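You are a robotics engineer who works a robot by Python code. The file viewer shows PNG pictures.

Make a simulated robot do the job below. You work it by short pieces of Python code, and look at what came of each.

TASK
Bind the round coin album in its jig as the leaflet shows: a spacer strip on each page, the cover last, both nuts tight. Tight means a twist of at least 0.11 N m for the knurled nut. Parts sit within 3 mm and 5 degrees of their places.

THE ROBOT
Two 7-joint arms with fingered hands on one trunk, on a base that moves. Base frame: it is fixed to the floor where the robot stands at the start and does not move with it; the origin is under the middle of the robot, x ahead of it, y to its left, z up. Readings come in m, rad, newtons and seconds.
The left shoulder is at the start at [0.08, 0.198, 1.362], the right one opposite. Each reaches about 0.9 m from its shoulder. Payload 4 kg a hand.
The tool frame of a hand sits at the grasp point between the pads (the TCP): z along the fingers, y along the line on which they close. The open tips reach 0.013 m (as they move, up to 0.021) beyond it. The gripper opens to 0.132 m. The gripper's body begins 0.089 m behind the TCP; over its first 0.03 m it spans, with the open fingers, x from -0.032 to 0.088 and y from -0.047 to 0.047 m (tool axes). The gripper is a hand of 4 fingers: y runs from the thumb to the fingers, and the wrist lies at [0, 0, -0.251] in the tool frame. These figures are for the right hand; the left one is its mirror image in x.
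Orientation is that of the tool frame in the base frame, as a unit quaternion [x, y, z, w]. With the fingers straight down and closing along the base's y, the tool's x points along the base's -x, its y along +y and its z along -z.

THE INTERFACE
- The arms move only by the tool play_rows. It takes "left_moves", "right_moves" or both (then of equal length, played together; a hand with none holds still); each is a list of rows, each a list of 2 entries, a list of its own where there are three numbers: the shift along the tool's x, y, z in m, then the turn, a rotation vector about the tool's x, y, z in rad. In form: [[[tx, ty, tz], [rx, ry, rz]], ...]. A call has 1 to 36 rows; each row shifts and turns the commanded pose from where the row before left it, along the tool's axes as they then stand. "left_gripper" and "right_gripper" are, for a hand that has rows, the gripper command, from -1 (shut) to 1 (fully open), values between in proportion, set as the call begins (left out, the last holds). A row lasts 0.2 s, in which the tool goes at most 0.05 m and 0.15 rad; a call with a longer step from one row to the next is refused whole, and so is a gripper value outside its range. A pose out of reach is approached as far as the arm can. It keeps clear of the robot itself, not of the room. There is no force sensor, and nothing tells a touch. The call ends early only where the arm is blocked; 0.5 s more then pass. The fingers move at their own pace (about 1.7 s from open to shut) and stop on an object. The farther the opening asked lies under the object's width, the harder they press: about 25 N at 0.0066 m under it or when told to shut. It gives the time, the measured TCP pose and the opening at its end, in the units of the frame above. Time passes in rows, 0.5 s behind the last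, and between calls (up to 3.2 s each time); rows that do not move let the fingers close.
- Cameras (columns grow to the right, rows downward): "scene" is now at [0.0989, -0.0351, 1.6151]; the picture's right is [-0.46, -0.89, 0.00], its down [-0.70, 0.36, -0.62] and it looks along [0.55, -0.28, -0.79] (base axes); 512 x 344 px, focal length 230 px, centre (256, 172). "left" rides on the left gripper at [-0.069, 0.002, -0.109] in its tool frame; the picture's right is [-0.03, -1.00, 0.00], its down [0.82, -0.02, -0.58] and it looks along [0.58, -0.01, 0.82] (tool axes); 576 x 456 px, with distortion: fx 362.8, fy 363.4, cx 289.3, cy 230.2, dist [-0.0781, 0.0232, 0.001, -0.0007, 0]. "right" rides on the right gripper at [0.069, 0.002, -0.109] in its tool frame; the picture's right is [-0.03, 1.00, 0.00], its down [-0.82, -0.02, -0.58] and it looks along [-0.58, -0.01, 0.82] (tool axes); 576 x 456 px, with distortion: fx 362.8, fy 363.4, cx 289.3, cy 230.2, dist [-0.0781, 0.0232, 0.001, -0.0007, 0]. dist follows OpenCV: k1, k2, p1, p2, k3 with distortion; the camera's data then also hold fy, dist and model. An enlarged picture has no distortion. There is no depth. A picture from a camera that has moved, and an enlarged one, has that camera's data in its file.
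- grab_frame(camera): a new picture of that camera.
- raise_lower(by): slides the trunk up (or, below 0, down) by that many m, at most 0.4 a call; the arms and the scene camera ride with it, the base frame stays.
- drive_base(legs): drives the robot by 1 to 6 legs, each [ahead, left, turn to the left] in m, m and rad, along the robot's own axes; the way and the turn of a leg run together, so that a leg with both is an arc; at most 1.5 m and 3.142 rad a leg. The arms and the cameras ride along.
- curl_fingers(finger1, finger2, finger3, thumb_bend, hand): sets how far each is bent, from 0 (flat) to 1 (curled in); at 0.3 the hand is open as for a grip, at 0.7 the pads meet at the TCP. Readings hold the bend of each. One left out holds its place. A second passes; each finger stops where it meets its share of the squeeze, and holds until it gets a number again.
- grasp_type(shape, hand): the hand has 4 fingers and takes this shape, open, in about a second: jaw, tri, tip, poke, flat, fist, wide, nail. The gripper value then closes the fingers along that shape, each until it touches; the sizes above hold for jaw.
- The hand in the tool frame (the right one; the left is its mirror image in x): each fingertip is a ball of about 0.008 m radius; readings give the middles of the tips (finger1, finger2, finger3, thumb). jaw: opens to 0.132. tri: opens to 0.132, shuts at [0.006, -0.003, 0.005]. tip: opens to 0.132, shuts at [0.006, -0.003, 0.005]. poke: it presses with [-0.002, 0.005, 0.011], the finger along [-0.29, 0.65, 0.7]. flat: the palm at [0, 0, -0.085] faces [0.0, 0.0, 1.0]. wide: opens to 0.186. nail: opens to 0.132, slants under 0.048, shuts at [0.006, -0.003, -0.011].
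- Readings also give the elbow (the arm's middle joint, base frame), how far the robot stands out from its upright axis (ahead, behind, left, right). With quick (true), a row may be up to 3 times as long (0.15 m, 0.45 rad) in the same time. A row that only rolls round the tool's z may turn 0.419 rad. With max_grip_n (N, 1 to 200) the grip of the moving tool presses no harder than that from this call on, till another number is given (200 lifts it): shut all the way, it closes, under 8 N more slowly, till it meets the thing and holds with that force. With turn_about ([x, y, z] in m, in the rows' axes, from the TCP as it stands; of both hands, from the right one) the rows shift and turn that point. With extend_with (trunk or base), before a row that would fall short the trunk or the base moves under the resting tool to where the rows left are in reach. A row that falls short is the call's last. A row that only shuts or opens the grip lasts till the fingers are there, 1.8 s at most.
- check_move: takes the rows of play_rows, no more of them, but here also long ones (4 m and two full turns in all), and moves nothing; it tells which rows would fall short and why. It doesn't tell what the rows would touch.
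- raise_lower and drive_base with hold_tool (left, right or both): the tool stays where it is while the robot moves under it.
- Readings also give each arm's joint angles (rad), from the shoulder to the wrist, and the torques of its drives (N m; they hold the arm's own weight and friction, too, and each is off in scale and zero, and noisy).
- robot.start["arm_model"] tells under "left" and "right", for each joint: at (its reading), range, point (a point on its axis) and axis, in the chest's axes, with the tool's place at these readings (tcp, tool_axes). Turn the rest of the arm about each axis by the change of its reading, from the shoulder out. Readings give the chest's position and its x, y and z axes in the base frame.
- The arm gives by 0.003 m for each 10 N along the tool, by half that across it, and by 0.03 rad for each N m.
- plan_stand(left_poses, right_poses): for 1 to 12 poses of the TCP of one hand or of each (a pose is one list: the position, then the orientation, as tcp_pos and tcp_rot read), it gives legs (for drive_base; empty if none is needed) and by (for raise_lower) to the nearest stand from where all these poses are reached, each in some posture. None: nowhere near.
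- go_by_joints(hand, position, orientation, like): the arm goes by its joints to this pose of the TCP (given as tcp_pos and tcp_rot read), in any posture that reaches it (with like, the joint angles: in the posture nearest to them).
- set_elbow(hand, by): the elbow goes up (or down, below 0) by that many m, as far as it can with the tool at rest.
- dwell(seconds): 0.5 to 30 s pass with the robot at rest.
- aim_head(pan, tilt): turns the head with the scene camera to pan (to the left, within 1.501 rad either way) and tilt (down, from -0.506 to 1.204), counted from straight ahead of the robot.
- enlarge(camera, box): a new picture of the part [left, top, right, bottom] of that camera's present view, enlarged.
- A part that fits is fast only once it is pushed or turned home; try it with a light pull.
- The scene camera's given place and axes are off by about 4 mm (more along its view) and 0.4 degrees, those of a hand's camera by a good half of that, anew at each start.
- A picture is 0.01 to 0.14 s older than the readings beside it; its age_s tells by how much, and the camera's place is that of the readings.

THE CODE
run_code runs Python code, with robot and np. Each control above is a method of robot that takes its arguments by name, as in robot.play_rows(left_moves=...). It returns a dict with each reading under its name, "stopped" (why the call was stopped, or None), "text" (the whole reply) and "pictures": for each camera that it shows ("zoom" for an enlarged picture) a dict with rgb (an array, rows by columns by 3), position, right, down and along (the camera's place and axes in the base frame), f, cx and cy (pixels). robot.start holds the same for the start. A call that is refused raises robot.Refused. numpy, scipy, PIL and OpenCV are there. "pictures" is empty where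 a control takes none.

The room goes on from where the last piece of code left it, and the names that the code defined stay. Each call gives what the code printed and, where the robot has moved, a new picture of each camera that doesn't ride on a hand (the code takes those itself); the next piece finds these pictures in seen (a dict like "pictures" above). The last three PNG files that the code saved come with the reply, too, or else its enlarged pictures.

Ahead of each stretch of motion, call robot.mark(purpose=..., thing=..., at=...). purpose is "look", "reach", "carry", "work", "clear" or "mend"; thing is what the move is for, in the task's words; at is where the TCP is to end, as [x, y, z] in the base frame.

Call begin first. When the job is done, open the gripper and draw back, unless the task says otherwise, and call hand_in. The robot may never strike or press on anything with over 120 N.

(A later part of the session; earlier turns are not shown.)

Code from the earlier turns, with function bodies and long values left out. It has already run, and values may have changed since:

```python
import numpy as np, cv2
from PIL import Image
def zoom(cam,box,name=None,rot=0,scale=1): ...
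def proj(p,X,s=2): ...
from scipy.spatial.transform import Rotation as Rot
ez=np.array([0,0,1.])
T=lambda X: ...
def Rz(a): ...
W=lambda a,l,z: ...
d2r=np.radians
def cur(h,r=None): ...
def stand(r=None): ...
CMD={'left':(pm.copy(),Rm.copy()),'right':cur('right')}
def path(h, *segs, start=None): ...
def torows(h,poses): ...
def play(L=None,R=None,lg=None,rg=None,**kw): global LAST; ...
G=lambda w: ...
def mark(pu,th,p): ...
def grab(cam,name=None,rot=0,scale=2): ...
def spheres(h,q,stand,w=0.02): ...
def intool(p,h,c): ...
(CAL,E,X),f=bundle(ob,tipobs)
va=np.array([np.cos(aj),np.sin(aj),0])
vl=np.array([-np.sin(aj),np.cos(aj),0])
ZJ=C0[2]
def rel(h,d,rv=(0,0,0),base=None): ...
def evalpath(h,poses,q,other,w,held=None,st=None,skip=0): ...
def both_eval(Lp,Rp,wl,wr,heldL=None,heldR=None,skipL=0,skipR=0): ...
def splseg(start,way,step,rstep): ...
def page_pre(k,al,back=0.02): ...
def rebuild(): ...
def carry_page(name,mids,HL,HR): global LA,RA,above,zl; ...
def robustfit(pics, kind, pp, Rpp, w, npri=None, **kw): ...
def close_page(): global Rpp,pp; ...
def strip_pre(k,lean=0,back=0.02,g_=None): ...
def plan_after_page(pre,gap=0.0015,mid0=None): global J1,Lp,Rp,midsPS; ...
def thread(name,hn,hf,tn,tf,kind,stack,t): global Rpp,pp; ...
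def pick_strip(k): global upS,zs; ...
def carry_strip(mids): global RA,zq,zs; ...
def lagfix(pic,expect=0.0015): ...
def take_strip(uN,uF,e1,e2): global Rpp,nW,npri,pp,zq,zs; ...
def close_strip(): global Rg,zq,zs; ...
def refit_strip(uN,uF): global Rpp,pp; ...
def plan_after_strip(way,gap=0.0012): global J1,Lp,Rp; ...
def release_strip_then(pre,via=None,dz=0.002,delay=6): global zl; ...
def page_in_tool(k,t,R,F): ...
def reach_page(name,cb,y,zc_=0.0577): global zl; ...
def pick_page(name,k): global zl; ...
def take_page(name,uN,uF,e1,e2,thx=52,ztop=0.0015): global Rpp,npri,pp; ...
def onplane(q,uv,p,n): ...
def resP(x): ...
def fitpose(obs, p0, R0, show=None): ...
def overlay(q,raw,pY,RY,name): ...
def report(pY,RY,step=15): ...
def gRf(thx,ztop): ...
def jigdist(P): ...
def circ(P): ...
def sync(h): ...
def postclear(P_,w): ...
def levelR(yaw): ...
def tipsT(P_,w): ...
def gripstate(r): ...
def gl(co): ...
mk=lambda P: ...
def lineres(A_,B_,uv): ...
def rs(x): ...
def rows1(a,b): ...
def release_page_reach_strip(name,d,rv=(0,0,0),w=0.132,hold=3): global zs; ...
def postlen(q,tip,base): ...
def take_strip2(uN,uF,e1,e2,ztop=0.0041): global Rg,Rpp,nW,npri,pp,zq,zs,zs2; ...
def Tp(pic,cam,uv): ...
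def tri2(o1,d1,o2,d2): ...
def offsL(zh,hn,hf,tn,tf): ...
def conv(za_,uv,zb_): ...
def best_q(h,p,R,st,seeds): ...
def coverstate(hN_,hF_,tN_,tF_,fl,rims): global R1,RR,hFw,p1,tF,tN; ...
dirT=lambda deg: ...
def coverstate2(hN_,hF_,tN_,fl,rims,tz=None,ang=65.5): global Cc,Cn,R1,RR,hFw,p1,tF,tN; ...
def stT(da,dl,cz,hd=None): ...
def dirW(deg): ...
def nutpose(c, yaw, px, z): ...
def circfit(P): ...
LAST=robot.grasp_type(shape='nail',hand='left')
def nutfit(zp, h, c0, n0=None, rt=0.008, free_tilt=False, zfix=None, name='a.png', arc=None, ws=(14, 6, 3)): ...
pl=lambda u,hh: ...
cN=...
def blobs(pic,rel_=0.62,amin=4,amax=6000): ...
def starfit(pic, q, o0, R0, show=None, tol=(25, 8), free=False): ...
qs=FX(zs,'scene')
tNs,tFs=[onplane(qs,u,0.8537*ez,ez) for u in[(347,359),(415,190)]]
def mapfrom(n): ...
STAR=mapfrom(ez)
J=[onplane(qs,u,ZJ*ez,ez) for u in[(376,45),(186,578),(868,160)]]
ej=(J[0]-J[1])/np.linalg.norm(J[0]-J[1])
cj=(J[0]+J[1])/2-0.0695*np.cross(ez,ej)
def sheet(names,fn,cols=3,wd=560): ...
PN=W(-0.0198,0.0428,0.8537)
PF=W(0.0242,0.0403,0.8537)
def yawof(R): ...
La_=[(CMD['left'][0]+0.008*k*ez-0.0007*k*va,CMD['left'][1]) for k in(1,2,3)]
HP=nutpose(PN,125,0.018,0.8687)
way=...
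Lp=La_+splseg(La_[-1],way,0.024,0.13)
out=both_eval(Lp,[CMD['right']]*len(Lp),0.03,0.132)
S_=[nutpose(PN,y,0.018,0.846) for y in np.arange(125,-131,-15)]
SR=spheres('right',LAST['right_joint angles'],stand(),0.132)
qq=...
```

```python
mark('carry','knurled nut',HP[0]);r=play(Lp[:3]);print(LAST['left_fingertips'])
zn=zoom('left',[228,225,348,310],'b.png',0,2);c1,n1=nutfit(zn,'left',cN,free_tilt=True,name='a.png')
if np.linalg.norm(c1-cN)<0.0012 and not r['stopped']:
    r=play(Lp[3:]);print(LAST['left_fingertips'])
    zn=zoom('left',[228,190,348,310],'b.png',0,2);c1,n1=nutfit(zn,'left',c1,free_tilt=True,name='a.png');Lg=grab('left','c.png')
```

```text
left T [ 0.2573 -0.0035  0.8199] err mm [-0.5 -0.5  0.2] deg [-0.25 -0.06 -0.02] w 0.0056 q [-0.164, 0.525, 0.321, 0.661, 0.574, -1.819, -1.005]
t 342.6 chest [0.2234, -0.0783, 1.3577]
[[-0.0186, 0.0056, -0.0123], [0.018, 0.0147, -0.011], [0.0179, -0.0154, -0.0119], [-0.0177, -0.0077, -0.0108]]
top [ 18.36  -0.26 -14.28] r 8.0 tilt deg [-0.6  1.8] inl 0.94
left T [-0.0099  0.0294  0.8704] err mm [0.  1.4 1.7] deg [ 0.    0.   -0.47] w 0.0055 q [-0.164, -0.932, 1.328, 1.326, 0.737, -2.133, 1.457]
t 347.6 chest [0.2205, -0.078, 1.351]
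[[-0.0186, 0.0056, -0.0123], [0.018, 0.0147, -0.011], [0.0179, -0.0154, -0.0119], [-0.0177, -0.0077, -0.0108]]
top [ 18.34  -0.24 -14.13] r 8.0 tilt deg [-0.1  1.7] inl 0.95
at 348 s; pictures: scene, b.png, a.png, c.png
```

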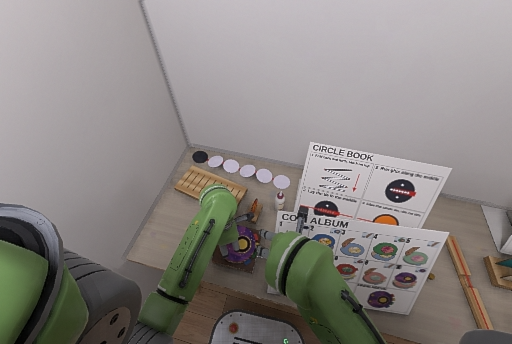

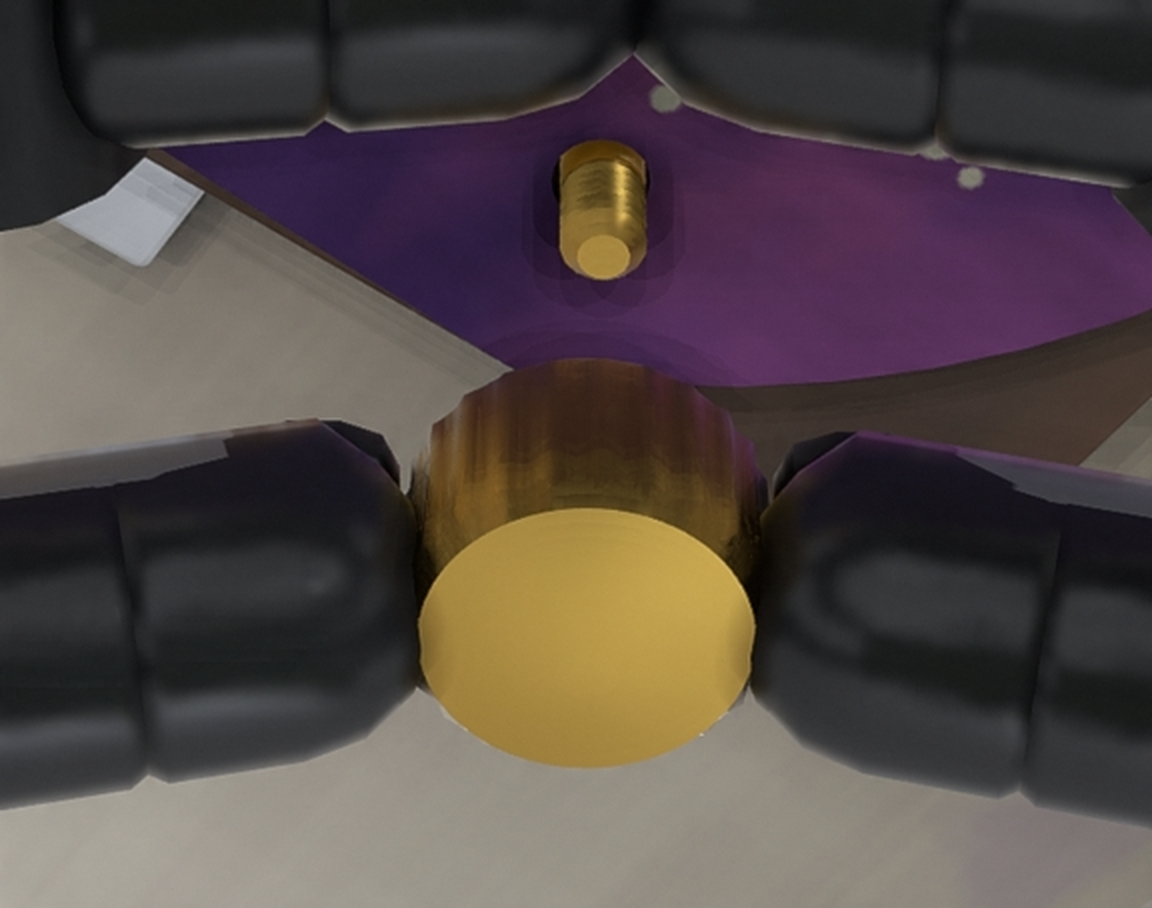

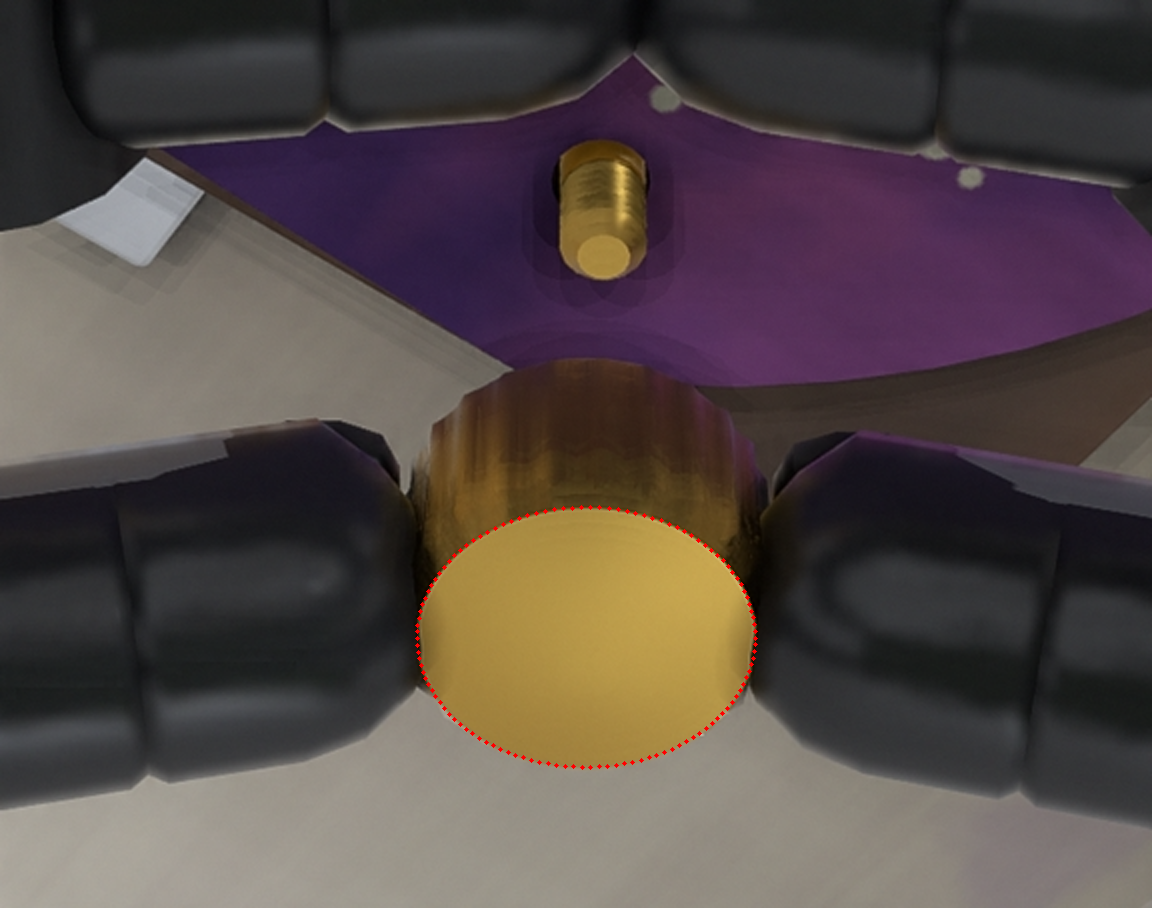

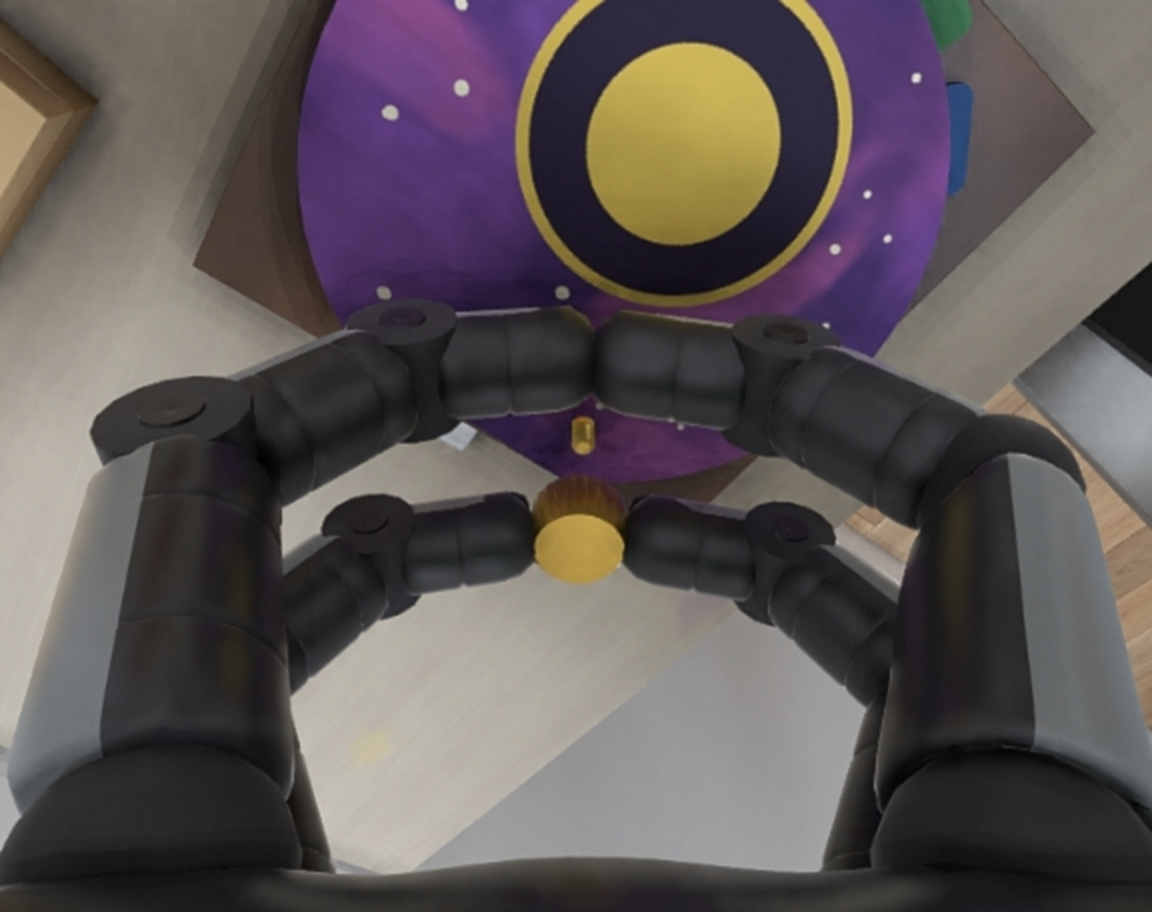

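```python
e1=(PF-PN)/np.linalg.norm(PF-PN);RAW=np.stack([e1,np.cross(ez,e1),ez],1);OAW=PN-0.0068*ez
def album(h,show=None):
    pic=grab(h);q=intool(pic,h,CAL[h]);t,R=cur(h)
    o,Ra,_=starfit(pic,q,R.T@(OAW+AOFF[h]-t),R.T@RAW,show,tol=(22,7,4));return o,Ra
AOFF={'left':np.zeros(3),'right':np.zeros(3)}
o,Ra=album('left','a.png');tipS=o+0.0068*Ra[:,2];print('tip by stars',tipS*1e3,'normal',Ra[:,2])
zn=zoom('left',[228,190,348,310],'b.png',0,2);c1,n1=nutfit(zn,'left',c1,free_tilt=True,name=None)
q=intool(zn,'left',CAL['left']);tipR=onplane(q,(603,257),tipS,Ra[:,2]);print('tip by ray',tipR*1e3)
bot=c1-0.011*n1;print('nut bottom',bot*1e3,n1)
t,R=cur('left');print('T tip',T(t+R@tipR))
```

```text
stars 10 rms 0.8 corr mm [-0.3 -0.5 -0.5] deg [-0.13 -0.04  0.29]
tip by stars [16.3915 -1.0873 16.1853] normal [ 0.0023  0.0008 -1.    ]
top [ 18.38  -0.23 -14.09] r 8.0 tilt deg [-0.   1.8] inl 0.95
tip by ray [16.8698 -1.1316 16.1864]
nut bottom [18.7245 -0.2271 -3.095 ] [-0.0316 -0.0006 -0.9995]
T tip [-0.0204  0.0427  0.8542]
at 348 s; pictures: a.png, b.png
```

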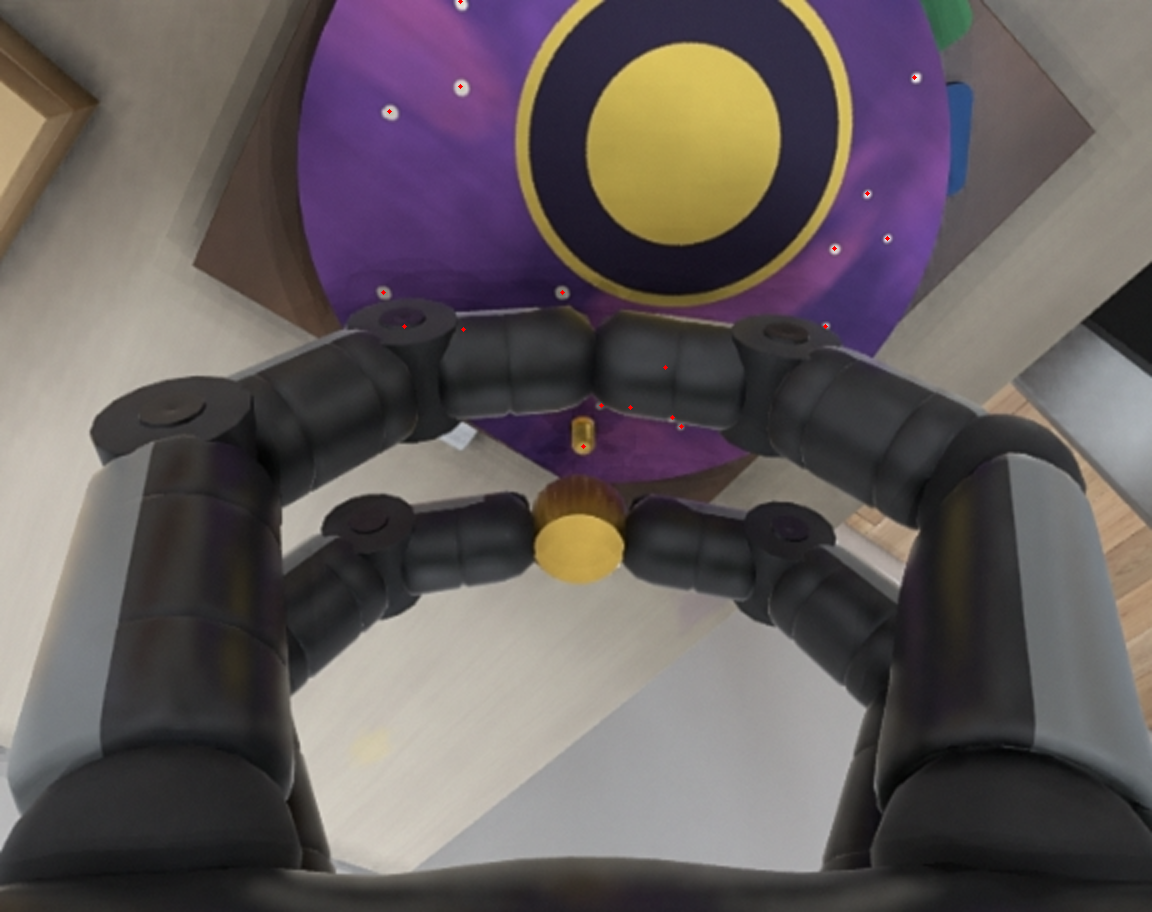

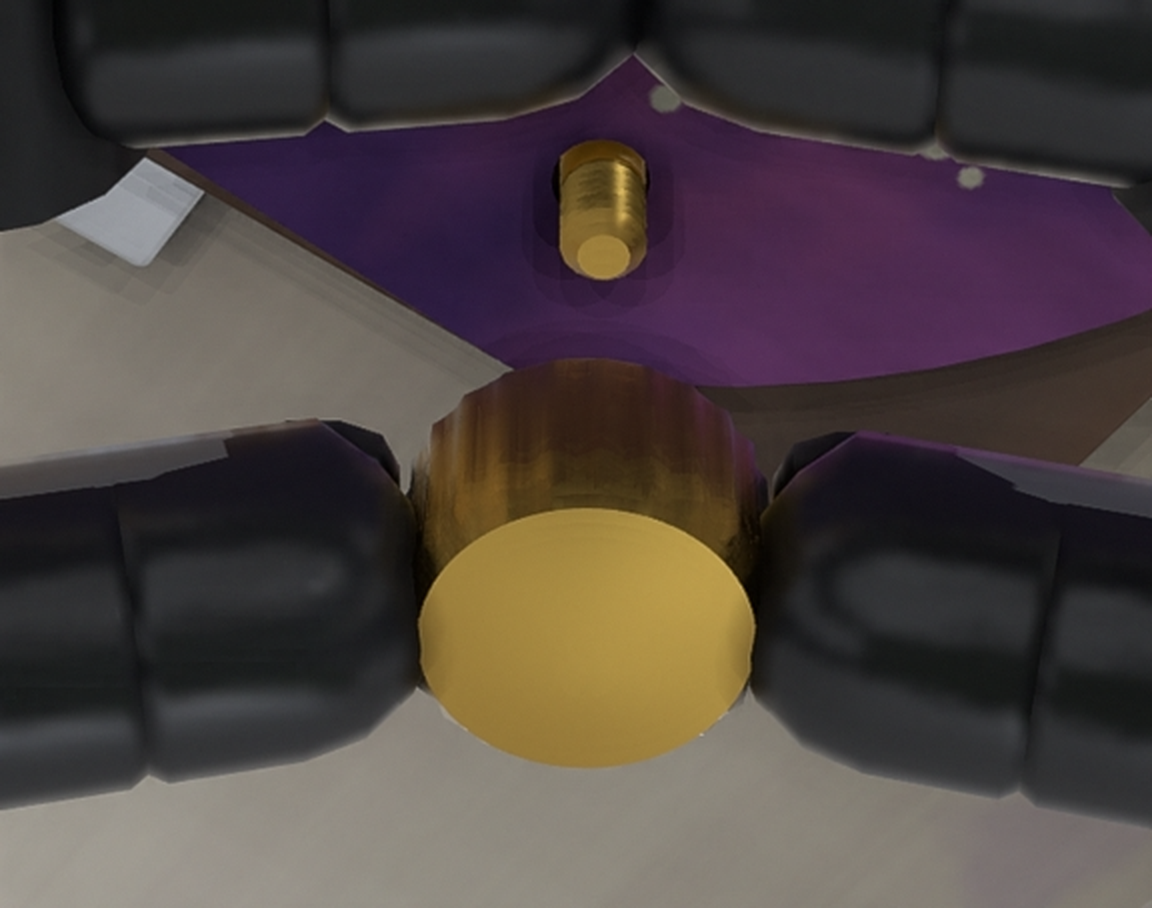

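```python
DS={'N':Ra.T@(tipR-tipS)};AOFF['left']=t+R@o-OAW
NBOX={'left':[228,225,348,310]}
def nutstate(h,post='N',name='b.png'):
    global c1,n1,zn,tipT,Ra,o
    o,Ra=album(h);tipT=o+Ra@(np.array([0 if post=='N' else 0.044,0,0.0068])+DS.get(post,0))
    zn=zoom(h,NBOX[h],name,0,2);c1,n1=nutfit(zn,h,c1,n0=Ra[:,2],free_tilt=True,name=None,ws=(24,10,5,3))
    bot=c1-0.011*n1;d=tipT-bot;d_=Ra.T@d
    print('tip - nut bottom (tool) mm',np.round(d*1e3,2),'| post enters by',round(d_[2]*1e3,2),'| nut above cover',round((6.8e-3-d_[2])*1e3,2),'| tq7',LAST[h+'_joint torques'][-1]);return d
d=tipR-bot
E1=rel('left',[d[0],d[1],0.008]);E2=rel('left',[d[0],d[1],d[2]-0.001])
mark('carry','knurled nut',E2[0]);r=play([E1]+path(None,([E2],0.0055,0.1),start=E1))
d=nutstate('left')
```

```text
left T [-0.009  0.025  0.851] err mm [-0.2 -1.1  0.6] deg [-0.09  0.07  0.1 ] w 0.0055 q [-0.175, -0.909, 1.297, 1.278, 0.688, -2.047, 1.428]
t 348.6 chest [0.2215, -0.0779, 1.3551]
stars 12 rms 1.09 corr mm [-1.4 -0.7  1.1] deg [-0.32 -0.09  0.36]
top [ 18.42  -0.24 -14.08] r 8.0 tilt deg [-0.   2.1] inl 0.93
tip - nut bottom (tool) mm [0.89 0.43 0.93] | post enters by -0.92 | nut above cover 7.72 | tq7 0.16
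at 349 s; pictures: scene, b.png
```

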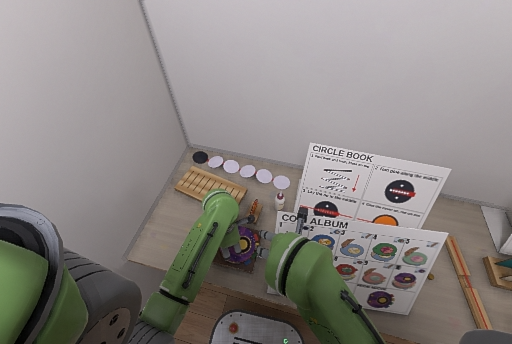

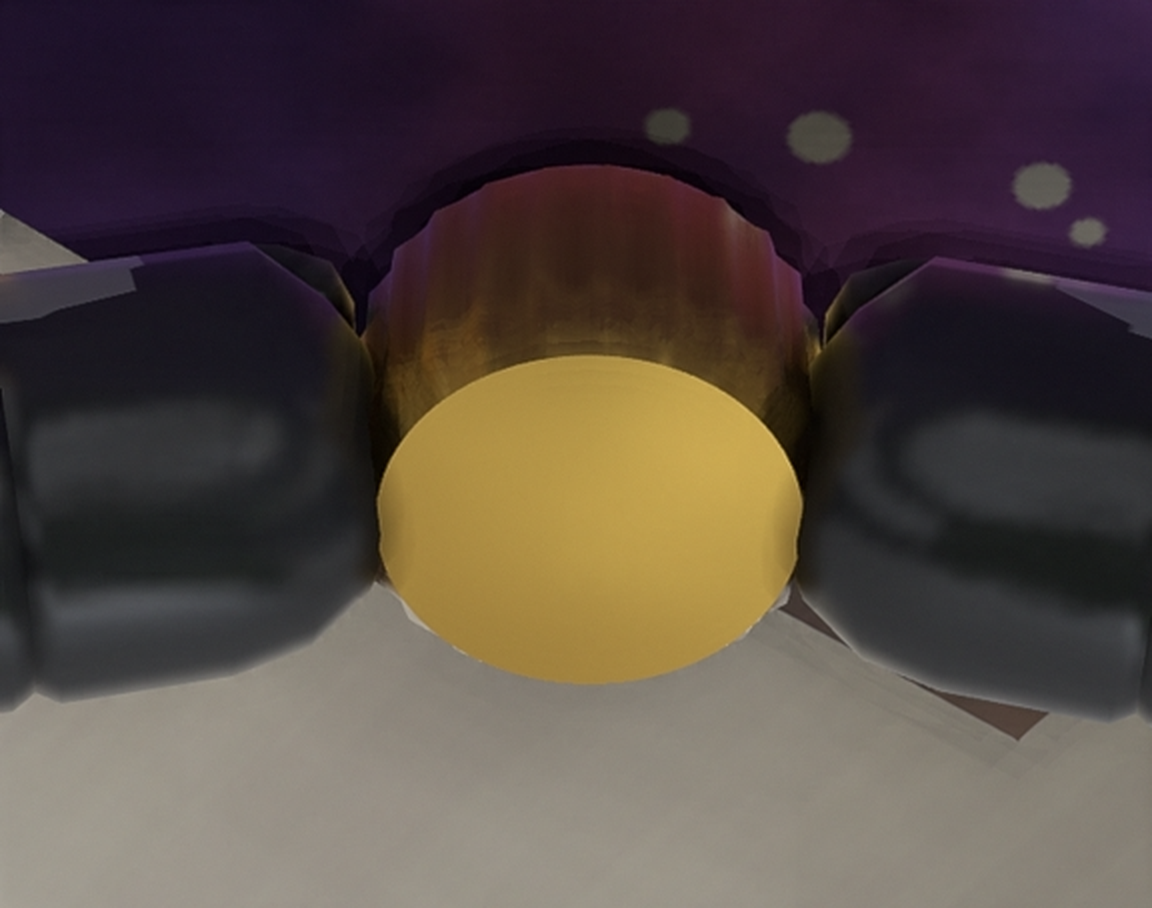

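```python
q=intool(zn,'left',CAL['left'])
print([np.round((onplane(q,u,o,Ra[:,2])-(o+Ra@STAR[k]))*1e3,2) for u,k in[((667,126),3),((819,138),4),((1041,186),7),((1086,232),8)]])
E1=rel('left',[d[0],d[1],0.0003]);E2=rel('left',[d[0],d[1],0.0018]);E3=rel('left',[d[0],d[1],0.0033])
mark('carry','knurled nut',E3[0]);r=play([E1,E2,E3]);print(LAST['left_fingertips'])
d=nutstate('left')
```

```text
[array([0.13, 0.14, 0.  ]), array([0.19, 0.13, 0.  ]), array([0.14, 0.09, 0.  ]), array([0.14, 0.12, 0.  ])]
left T [-0.0076  0.0265  0.8484] err mm [ 1.4 -1.   1.3] deg [-0.09  0.07  0.1 ] w 0.0055 q [-0.171, -0.906, 1.286, 1.274, 0.681, -2.035, 1.417]
t 349.5 chest [0.2215, -0.0779, 1.3551]
[[-0.0186, 0.0056, -0.0123], [0.018, 0.0147, -0.011], [0.0179, -0.0154, -0.0119], [-0.0177, -0.0077, -0.0108]]
stars 11 rms 1.0 corr mm [-1.7  1.1  0.2] deg [-0.36 -0.06  0.44]
top [ 18.49  -0.22 -14.18] r 8.0 tilt deg [0.  2.1] inl 0.91
tip - nut bottom (tool) mm [ 0.1   0.17 -2.42] | post enters by 2.42 | nut above cover 4.38 | tq7 0.17
at 350 s; pictures: scene, b.png
```

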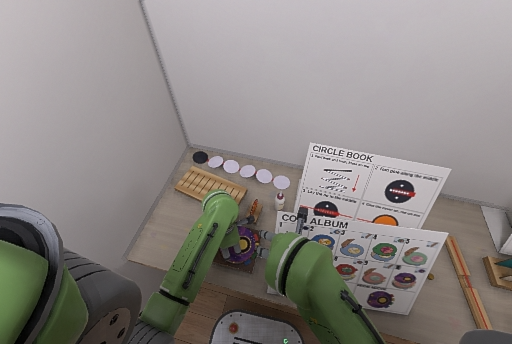

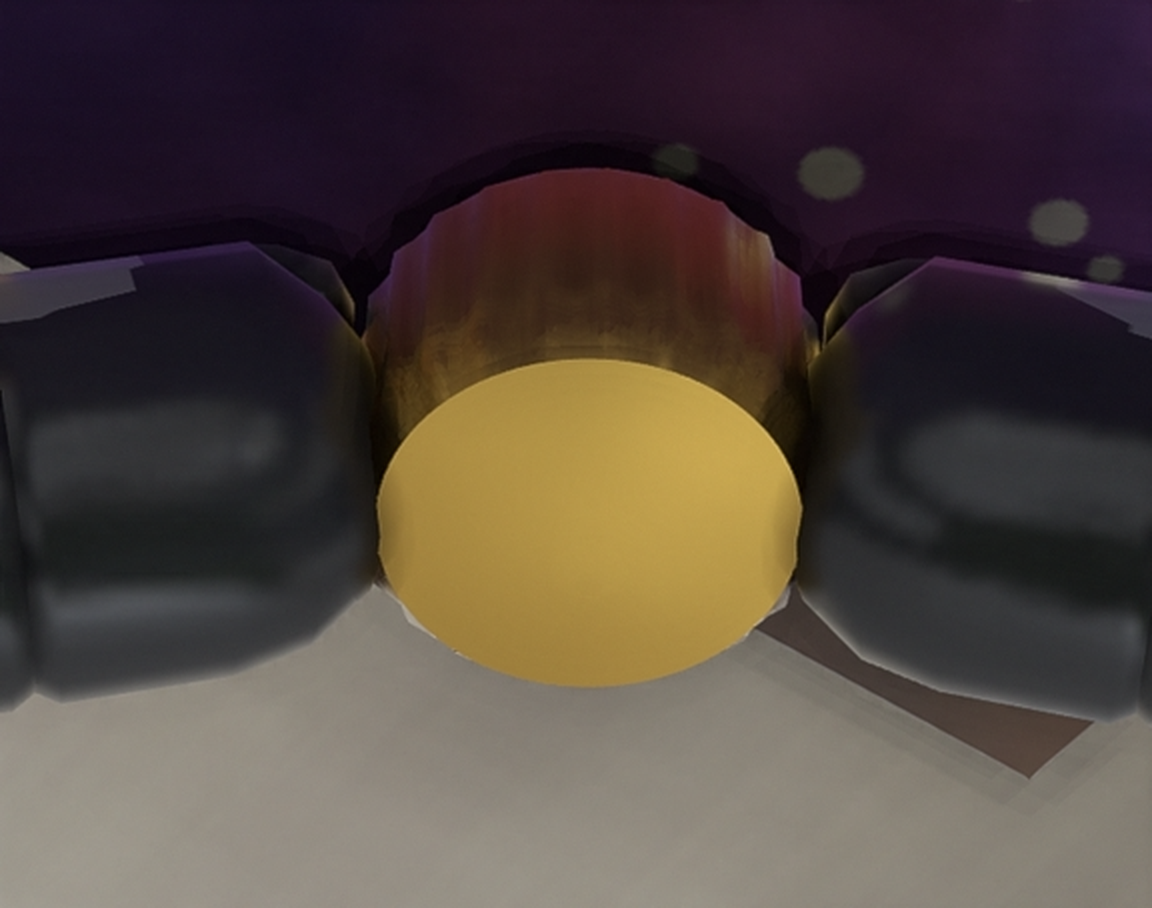

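```python
def turnrows(h,deg,feed,axis=None,step=0.145,base=None):
    p,R=base or CMD[h];c=p+R@np.r_[(tipT if axis is None else axis)[:2],0];n=int(np.ceil(abs(d2r(deg))/step));out=[]
    for k in range(1,n+1):
        Y=Rz(-d2r(deg)*k/n);out.append((c+Y@(p-c)-feed*k/n*ez,Y@R))
    return out
Lp=turnrows('left',80,0.0012);print(len(Lp),round(yawof(Lp[-1][1])))
mark('work','knurled nut',Lp[-1][0]);r=play(Lp,max_grip_n=8);print(LAST['left_fingertips'])
d=nutstate('left')
```

```text
10 45
left T [-0.0325  0.0279  0.846 ] err mm [ 0.6 -1.5  0.1] deg [-0.36  0.03 -0.1 ] w 0.0048 q [-0.169, -0.909, 1.126, 1.477, 0.714, -2.086, 0.047]
t 351.9 chest [0.2212, -0.078, 1.3551]
[[-0.0184, 0.0044, -0.0126], [0.0174, 0.0144, -0.0116], [0.0179, -0.0154, -0.0119], [-0.0185, -0.0075, -0.0115]]
stars 14 rms 0.79 corr mm [-1.3  1.5  0.2] deg [ 0.17  0.17 -0.37]
top [ 18.38  -0.06 -14.09] r 8.0 tilt deg [-0.5 -0.3] inl 0.84
tip - nut bottom (tool) mm [-0.67 -0.23 -5.05] | post enters by 5.05 | nut above cover 1.75 | tq7 0.16
at 352 s; pictures: scene, b.png
```

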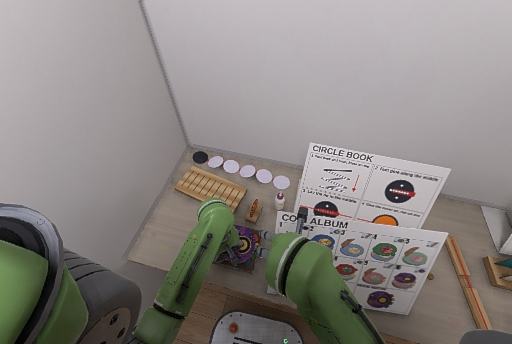

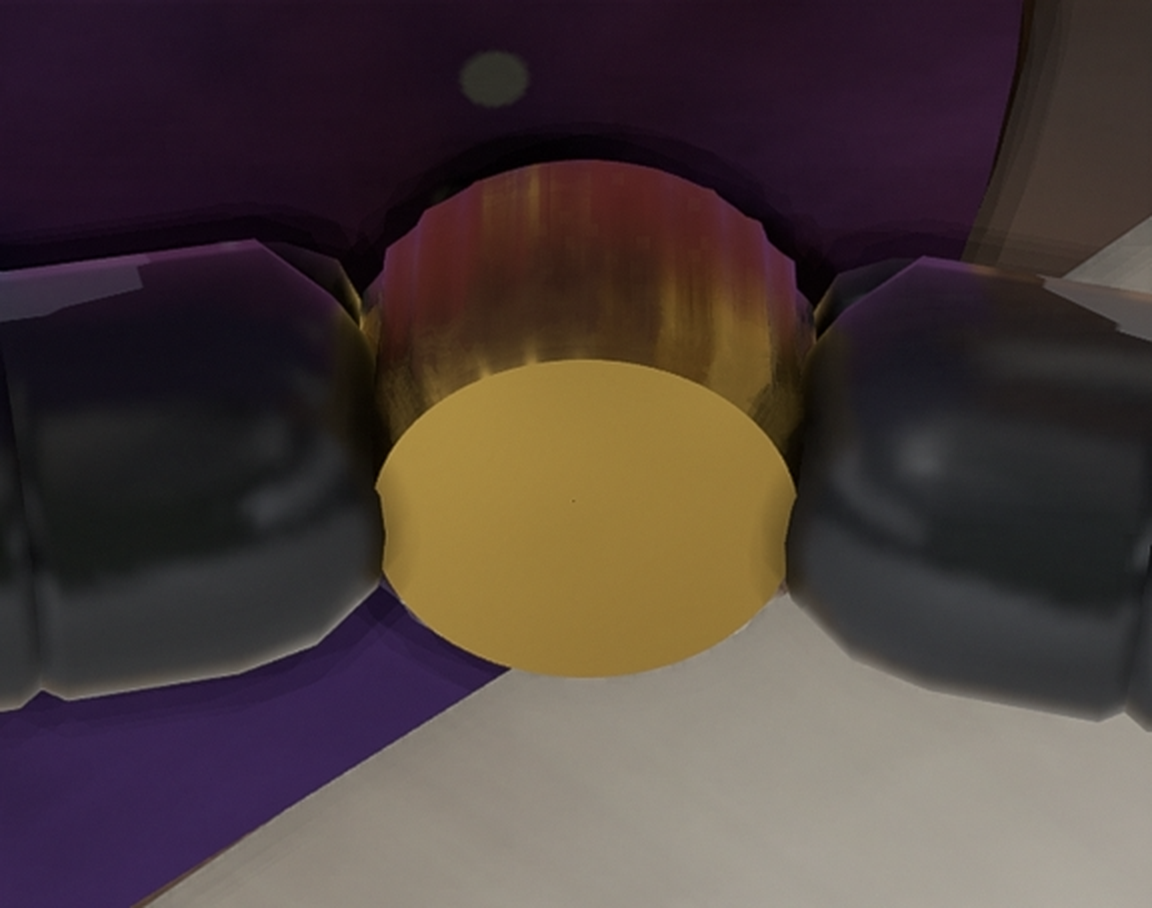

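```python
Lp=turnrows('left',90,0.0006,axis=(tipT+c1)/2);print(len(Lp),round(yawof(Lp[-1][1])))
mark('work','knurled nut',Lp[-1][0]);r=play(Lp);print(LAST['left_fingertips'])
d=nutstate('left');print(T(cur('left')[0]+cur('left')[1]@tipT),np.degrees(np.arctan2((cur('left')[1]@Ra[:,0])@vl,(cur('left')[1]@Ra[:,0])@va)))
```

```text
11 -45
left T [-0.033   0.0533  0.8458] err mm [ 0.3 -1.4  0.5] deg [-0.13  0.22 -0.11] w 0.0048 q [-0.068, -0.792, 0.929, 1.632, 0.787, -2.213, -1.55]
t 354.4 chest [0.2196, -0.0777, 1.3515]
[[-0.0184, 0.0044, -0.0126], [0.0174, 0.0144, -0.0116], [0.0179, -0.0154, -0.0119], [-0.0185, -0.0075, -0.0115]]
stars 10 rms 0.41 corr mm [1.3 1.5 0.3] deg [ 0.25  0.24 -0.41]
top [ 18.68   0.07 -14.53] r 8.0 tilt deg [-0.2  0.2] inl 0.88
tip - nut bottom (tool) mm [-0.86 -0.   -4.63] | post enters by 4.62 | nut above cover 2.18 | tq7 0.11
[-0.0205  0.0407  0.854 ] -3.6581662760072797
at 354 s; pictures: scene, b.png
```

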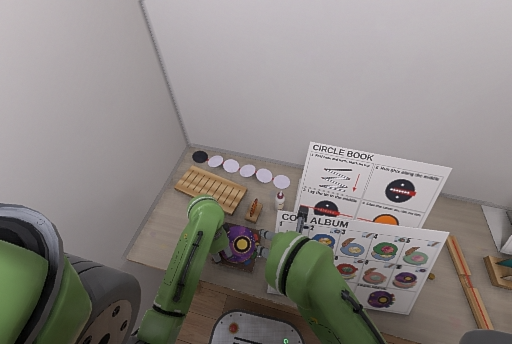

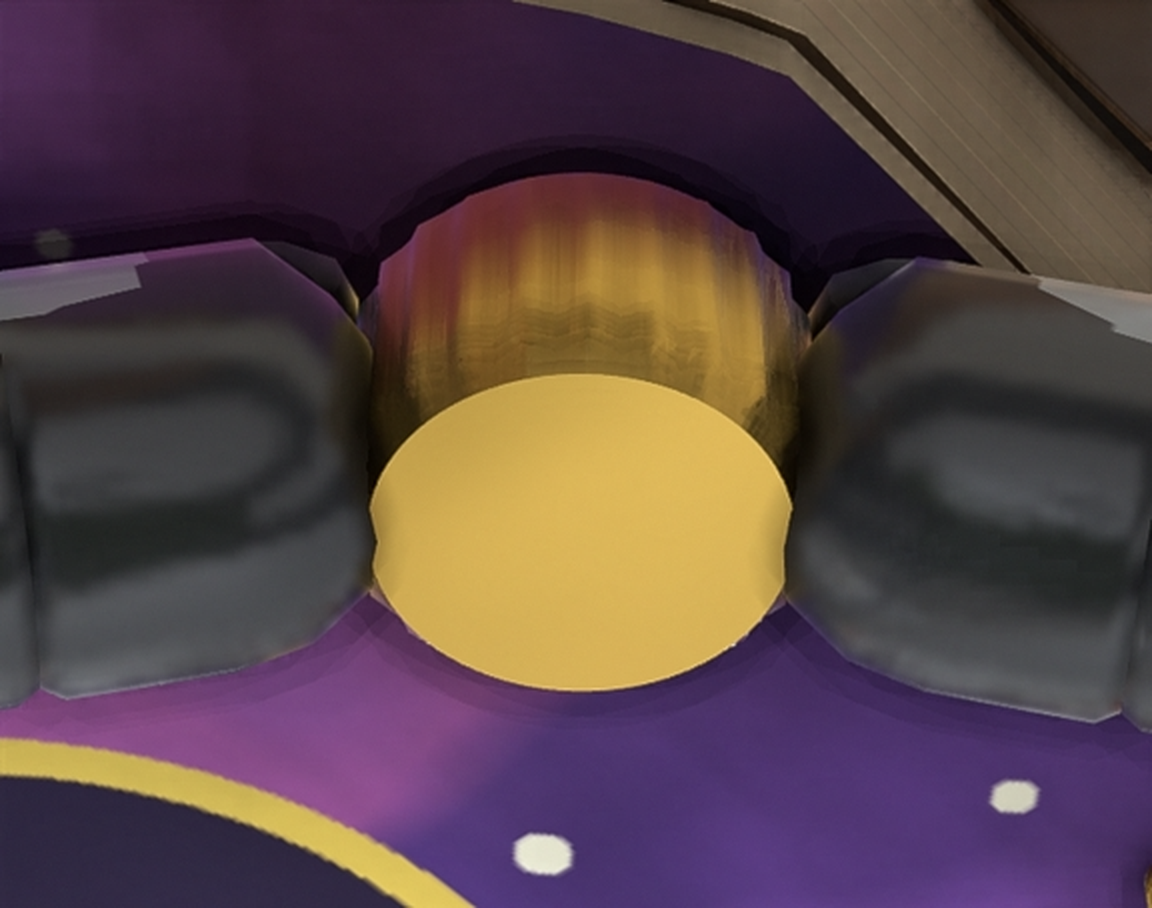

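```python
def roll(h,deg,axis,step=0.3,pre=(),post=(),g=None,**kw):
    # rows about the point 'axis' (tool frame); deg>0 is clockwise from above; pre/post: shifts along the tool
    global LAST
    n=int(np.ceil(abs(d2r(deg))/step));rows=[[list(map(float,s)),[0,0,0]] for s in pre]+[[[0,0,0],[0,0,float(d2r(deg)/n)]]]*n+[[list(map(float,s)),[0,0,0]] for s in post]
    ax=np.r_[axis[:2],0.0];p,R=CMD[h];c=p+R@ax
    for s,rv in rows:c=c+R@np.array(s,float);R=R@Rot.from_rotvec(rv).as_matrix()
    end=(c-R@ax,R);mark('work','knurled nut',end[0]);a=dict(kw);a[h+'_moves']=rows;a['turn_about']=ax.tolist()
    if g is not None:a[h+'_gripper']=float(g)
    r=robot.play_rows(**a);LAST=r;CMD[h]=end;p,Rm=cur(h)
    print(h,'t',r['time'],'yaw',round(yawof(Rm),1),'err mm',np.round((p-end[0])*1e3,1),'deg',np.round(np.degrees(Rot.from_matrix(Rm@end[1].T).as_rotvec()),2),'tips',r[h+'_fingertips'][1:3],'q7',r[h+'_joint angles'][-1],'tq',r[h+'_joint torques'][-3:])
    if r['stopped']:print('STOPPED',r['stopped'],r['text'][:500]);CMD[h]=cur(h)
    return r
print(np.round(CMD['left'][1][:,2],4))
AX=np.array([0.0182,0.0,0])
r=roll('left',77,AX,step=0.25)
d=nutstate('left');print(T(cur('left')[0]+cur('left')[1]@tipT),'nut top z',(cur('left')[0]+cur('left')[1]@c1)[2])
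```

```text
[-0.  0. -1.]
Traceback (most recent call last):
  File "code280", line 15, in <module>
    r=roll('left',77,AX,step=0.25)
  File "code280", line 9, in roll
    r=robot.play_rows(**a);LAST=r;CMD[h]=end;p,Rm=cur(h)
Refused: row 1 steps farther than a row can; nothing moved
at 354 s; pictures: scene
```

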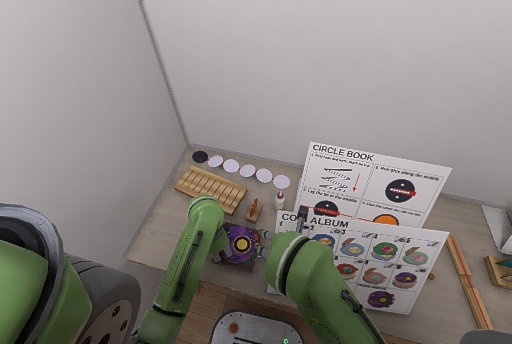

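```python
r=roll('left',77,AX,step=0.149)
d=nutstate('left');print(T(cur('left')[0]+cur('left')[1]@tipT),'nut top z',(cur('left')[0]+cur('left')[1]@c1)[2])
```

```text
left t 356.7 yaw -122.1 err mm [ 2.1 -0.5 -0.7] deg [-0.15  0.07 -0.1 ] tips [[0.0188, 0.0137, -0.0115], [0.0177, -0.0144, -0.0112]] q7 -2.848 tq [-0.4, -0.4, 0.23]
stars 8 rms 0.36 corr mm [ 0.6 -1.6  1.4] deg [ 0.16 -0.04 -0.37]
top [ 19.18  -0.24 -14.99] r 8.0 tilt deg [ 0.  -0.2] inl 0.92
tip - nut bottom (tool) mm [-0.07  0.39 -4.23] | post enters by 4.22 | nut above cover 2.58 | tq7 0.23
[-0.0194  0.0413  0.8529] nut top z 0.859643466040051
at 357 s; pictures: scene, b.png
```

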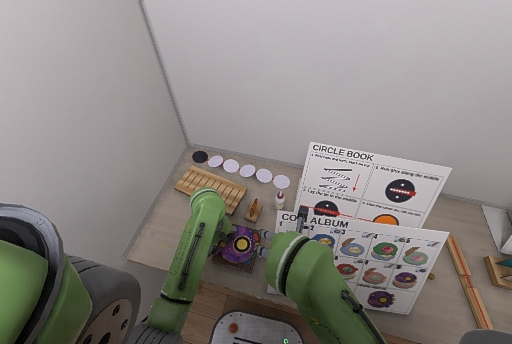

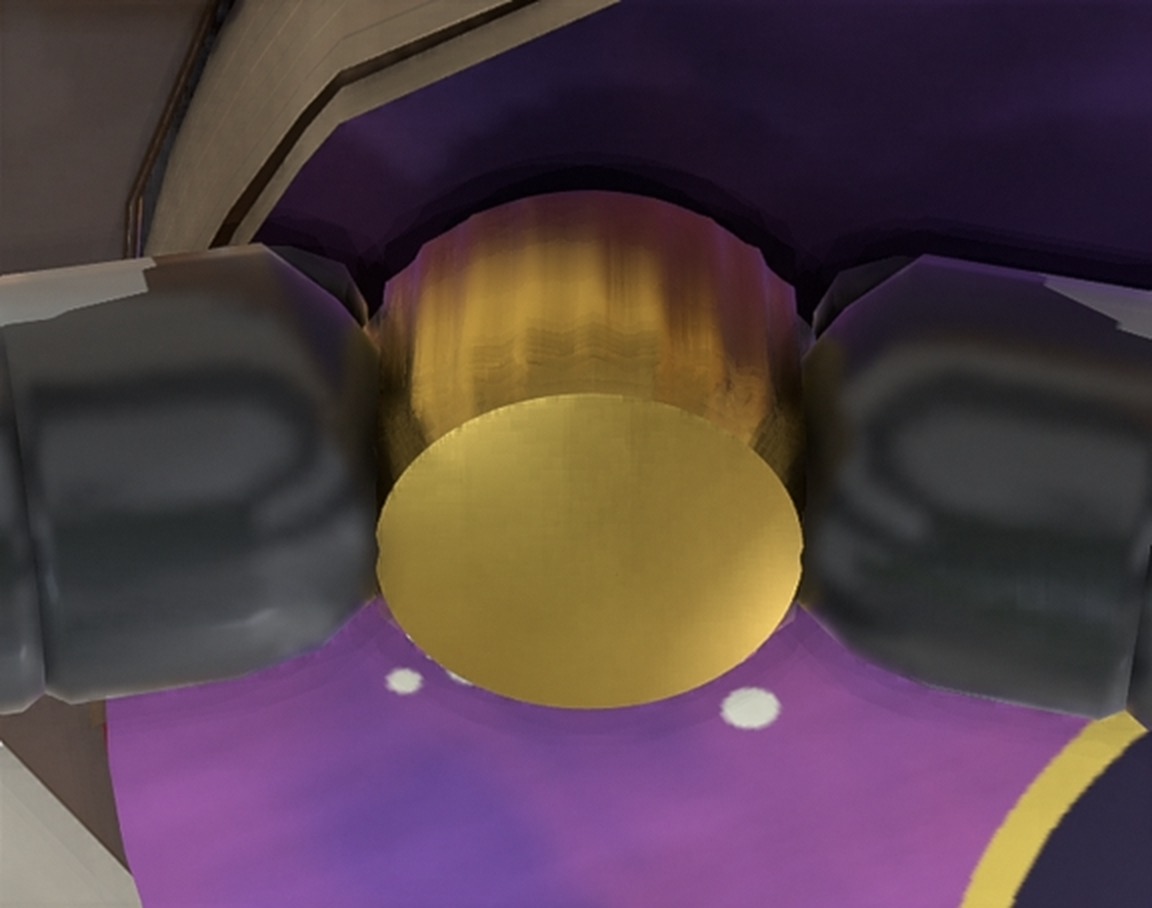

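```python
Z=[0,0,0]
r=roll('left',-240,np.array([0.0186,0,0]),step=0.3,pre=[Z,Z,[0,0,-0.003],Z],post=[Z,[0,0,0.0024]],g=G(0.027),max_grip_n=200,quick=True)
d=nutstate('left');print(T(cur('left')[0]+cur('left')[1]@tipT),'nut top z',(cur('left')[0]+cur('left')[1]@c1)[2])
```

```text
left t 361.9 yaw 117.9 err mm [ 1.  -1.4 -0. ] deg [-0.17  0.15 -0.08] tips [[0.018, 0.0222, -0.0107], [0.0175, -0.0218, -0.0098]] q7 1.286 tq [0.11, -0.06, 0.13]
stars 12 rms 1.16 corr mm [-1.7  0.1 -0.2] deg [-0.06 -0.05 -0.08]
top [ 19.41   0.64 -14.74] r 8.0 tilt deg [-0.  -0.3] inl 0.95
tip - nut bottom (tool) mm [-0.12 -0.08 -4.86] | post enters by 4.86 | nut above cover 1.94 | tq7 0.13
[-0.0195  0.0412  0.8544] nut top z 0.8605841640703994
at 362 s; pictures: scene, b.png
```

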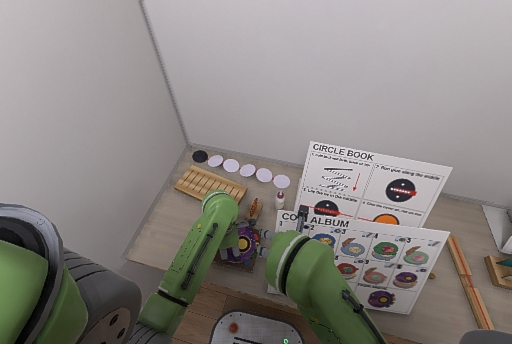

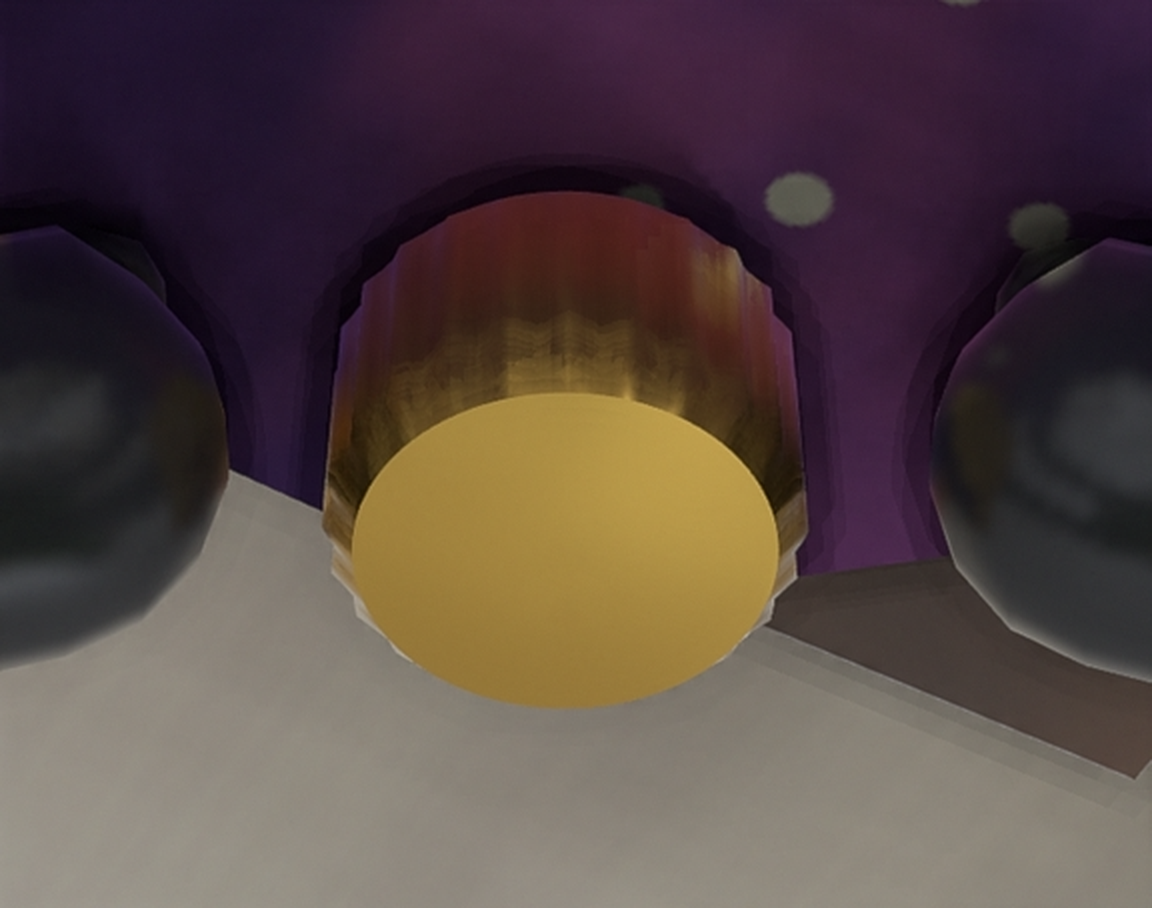

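```python
def ribphase(h,zp=None,c=None):
    # phase of the 24 ribs, from the outline of the nut's lower edge on the camera's side
    zp=zp or zn;c=c1 if c is None else c;q=intool(zp,h,CAL[h]);img=cv2.GaussianBlur(np.asarray(zp['rgb']).astype(np.float32),(0,0),0.6)
    a0=180 if h=='left' else 0;A=np.radians(a0+np.arange(-67.5,67.5,0.75));rr=np.arange(0.0072,0.0102,0.00003);out=[]
    for a in A:
        P=c+np.c_[rr*np.cos(a),rr*np.sin(a),np.full(len(rr),0.0107)];uv=proj(q,P,1).astype(np.float32);V=cv2.remap(img,uv[None,:,0],uv[None,:,1],cv2.INTER_LINEAR)[0].sum(1)
        g=V[:-4]-V[4:];out.append(rr[np.argmax(g)+2])
    out=np.array(out);out-=np.polyval(np.polyfit(A,out,4),A);out=np.clip(out,-0.0004,0.0004);z=(out*np.exp(24j*A)).mean()
    return round(float(np.degrees(np.angle(z))/24%15),1),round(float(abs(z))*2e3,3)
ph0=ribphase('left');print('ribs before',ph0)
AX=np.array([0.018,0,0]);corr=[c1[0]-0.0182,c1[1],c1[2]+0.0141];print(np.round(corr,4))
r=roll('left',240,AX,step=0.149,pre=[corr,Z,Z,Z],g=-1,max_grip_n=8)
d=nutstate('left');print(T(cur('left')[0]+cur('left')[1]@tipT),'nut top z',(cur('left')[0]+cur('left')[1]@c1)[2],'ribs',ribphase('left'))
```

```text
ribs before (14.6, 0.058)
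[ 0.0012  0.0006 -0.0006]
left t 369.1 yaw -122.5 err mm [ 1.1  0.6 -0.3] deg [-0.29  0.14 -0.46] tips [[0.0177, 0.0075, -0.0135], [0.0179, -0.0058, -0.0139]] q7 -2.852 tq [0.39, 0.06, 0.25]
stars 1 rms 0.0 corr mm [-0.7  2.5  1.3] deg [ 0.   -0.   -0.08]
top [31.55  2.19  1.34] r 8.0 tilt deg [ 5.8 13.4] inl 0.07
tip - nut bottom (tool) mm [-16.12   1.19 -18.5 ] | post enters by 18.41 | nut above cover -11.61 | tq7 0.25
[-0.0221  0.0445  0.8529] nut top z 0.8451115238700196 ribs (10.4, 0.133)
at 369 s; pictures: scene, b.png
```

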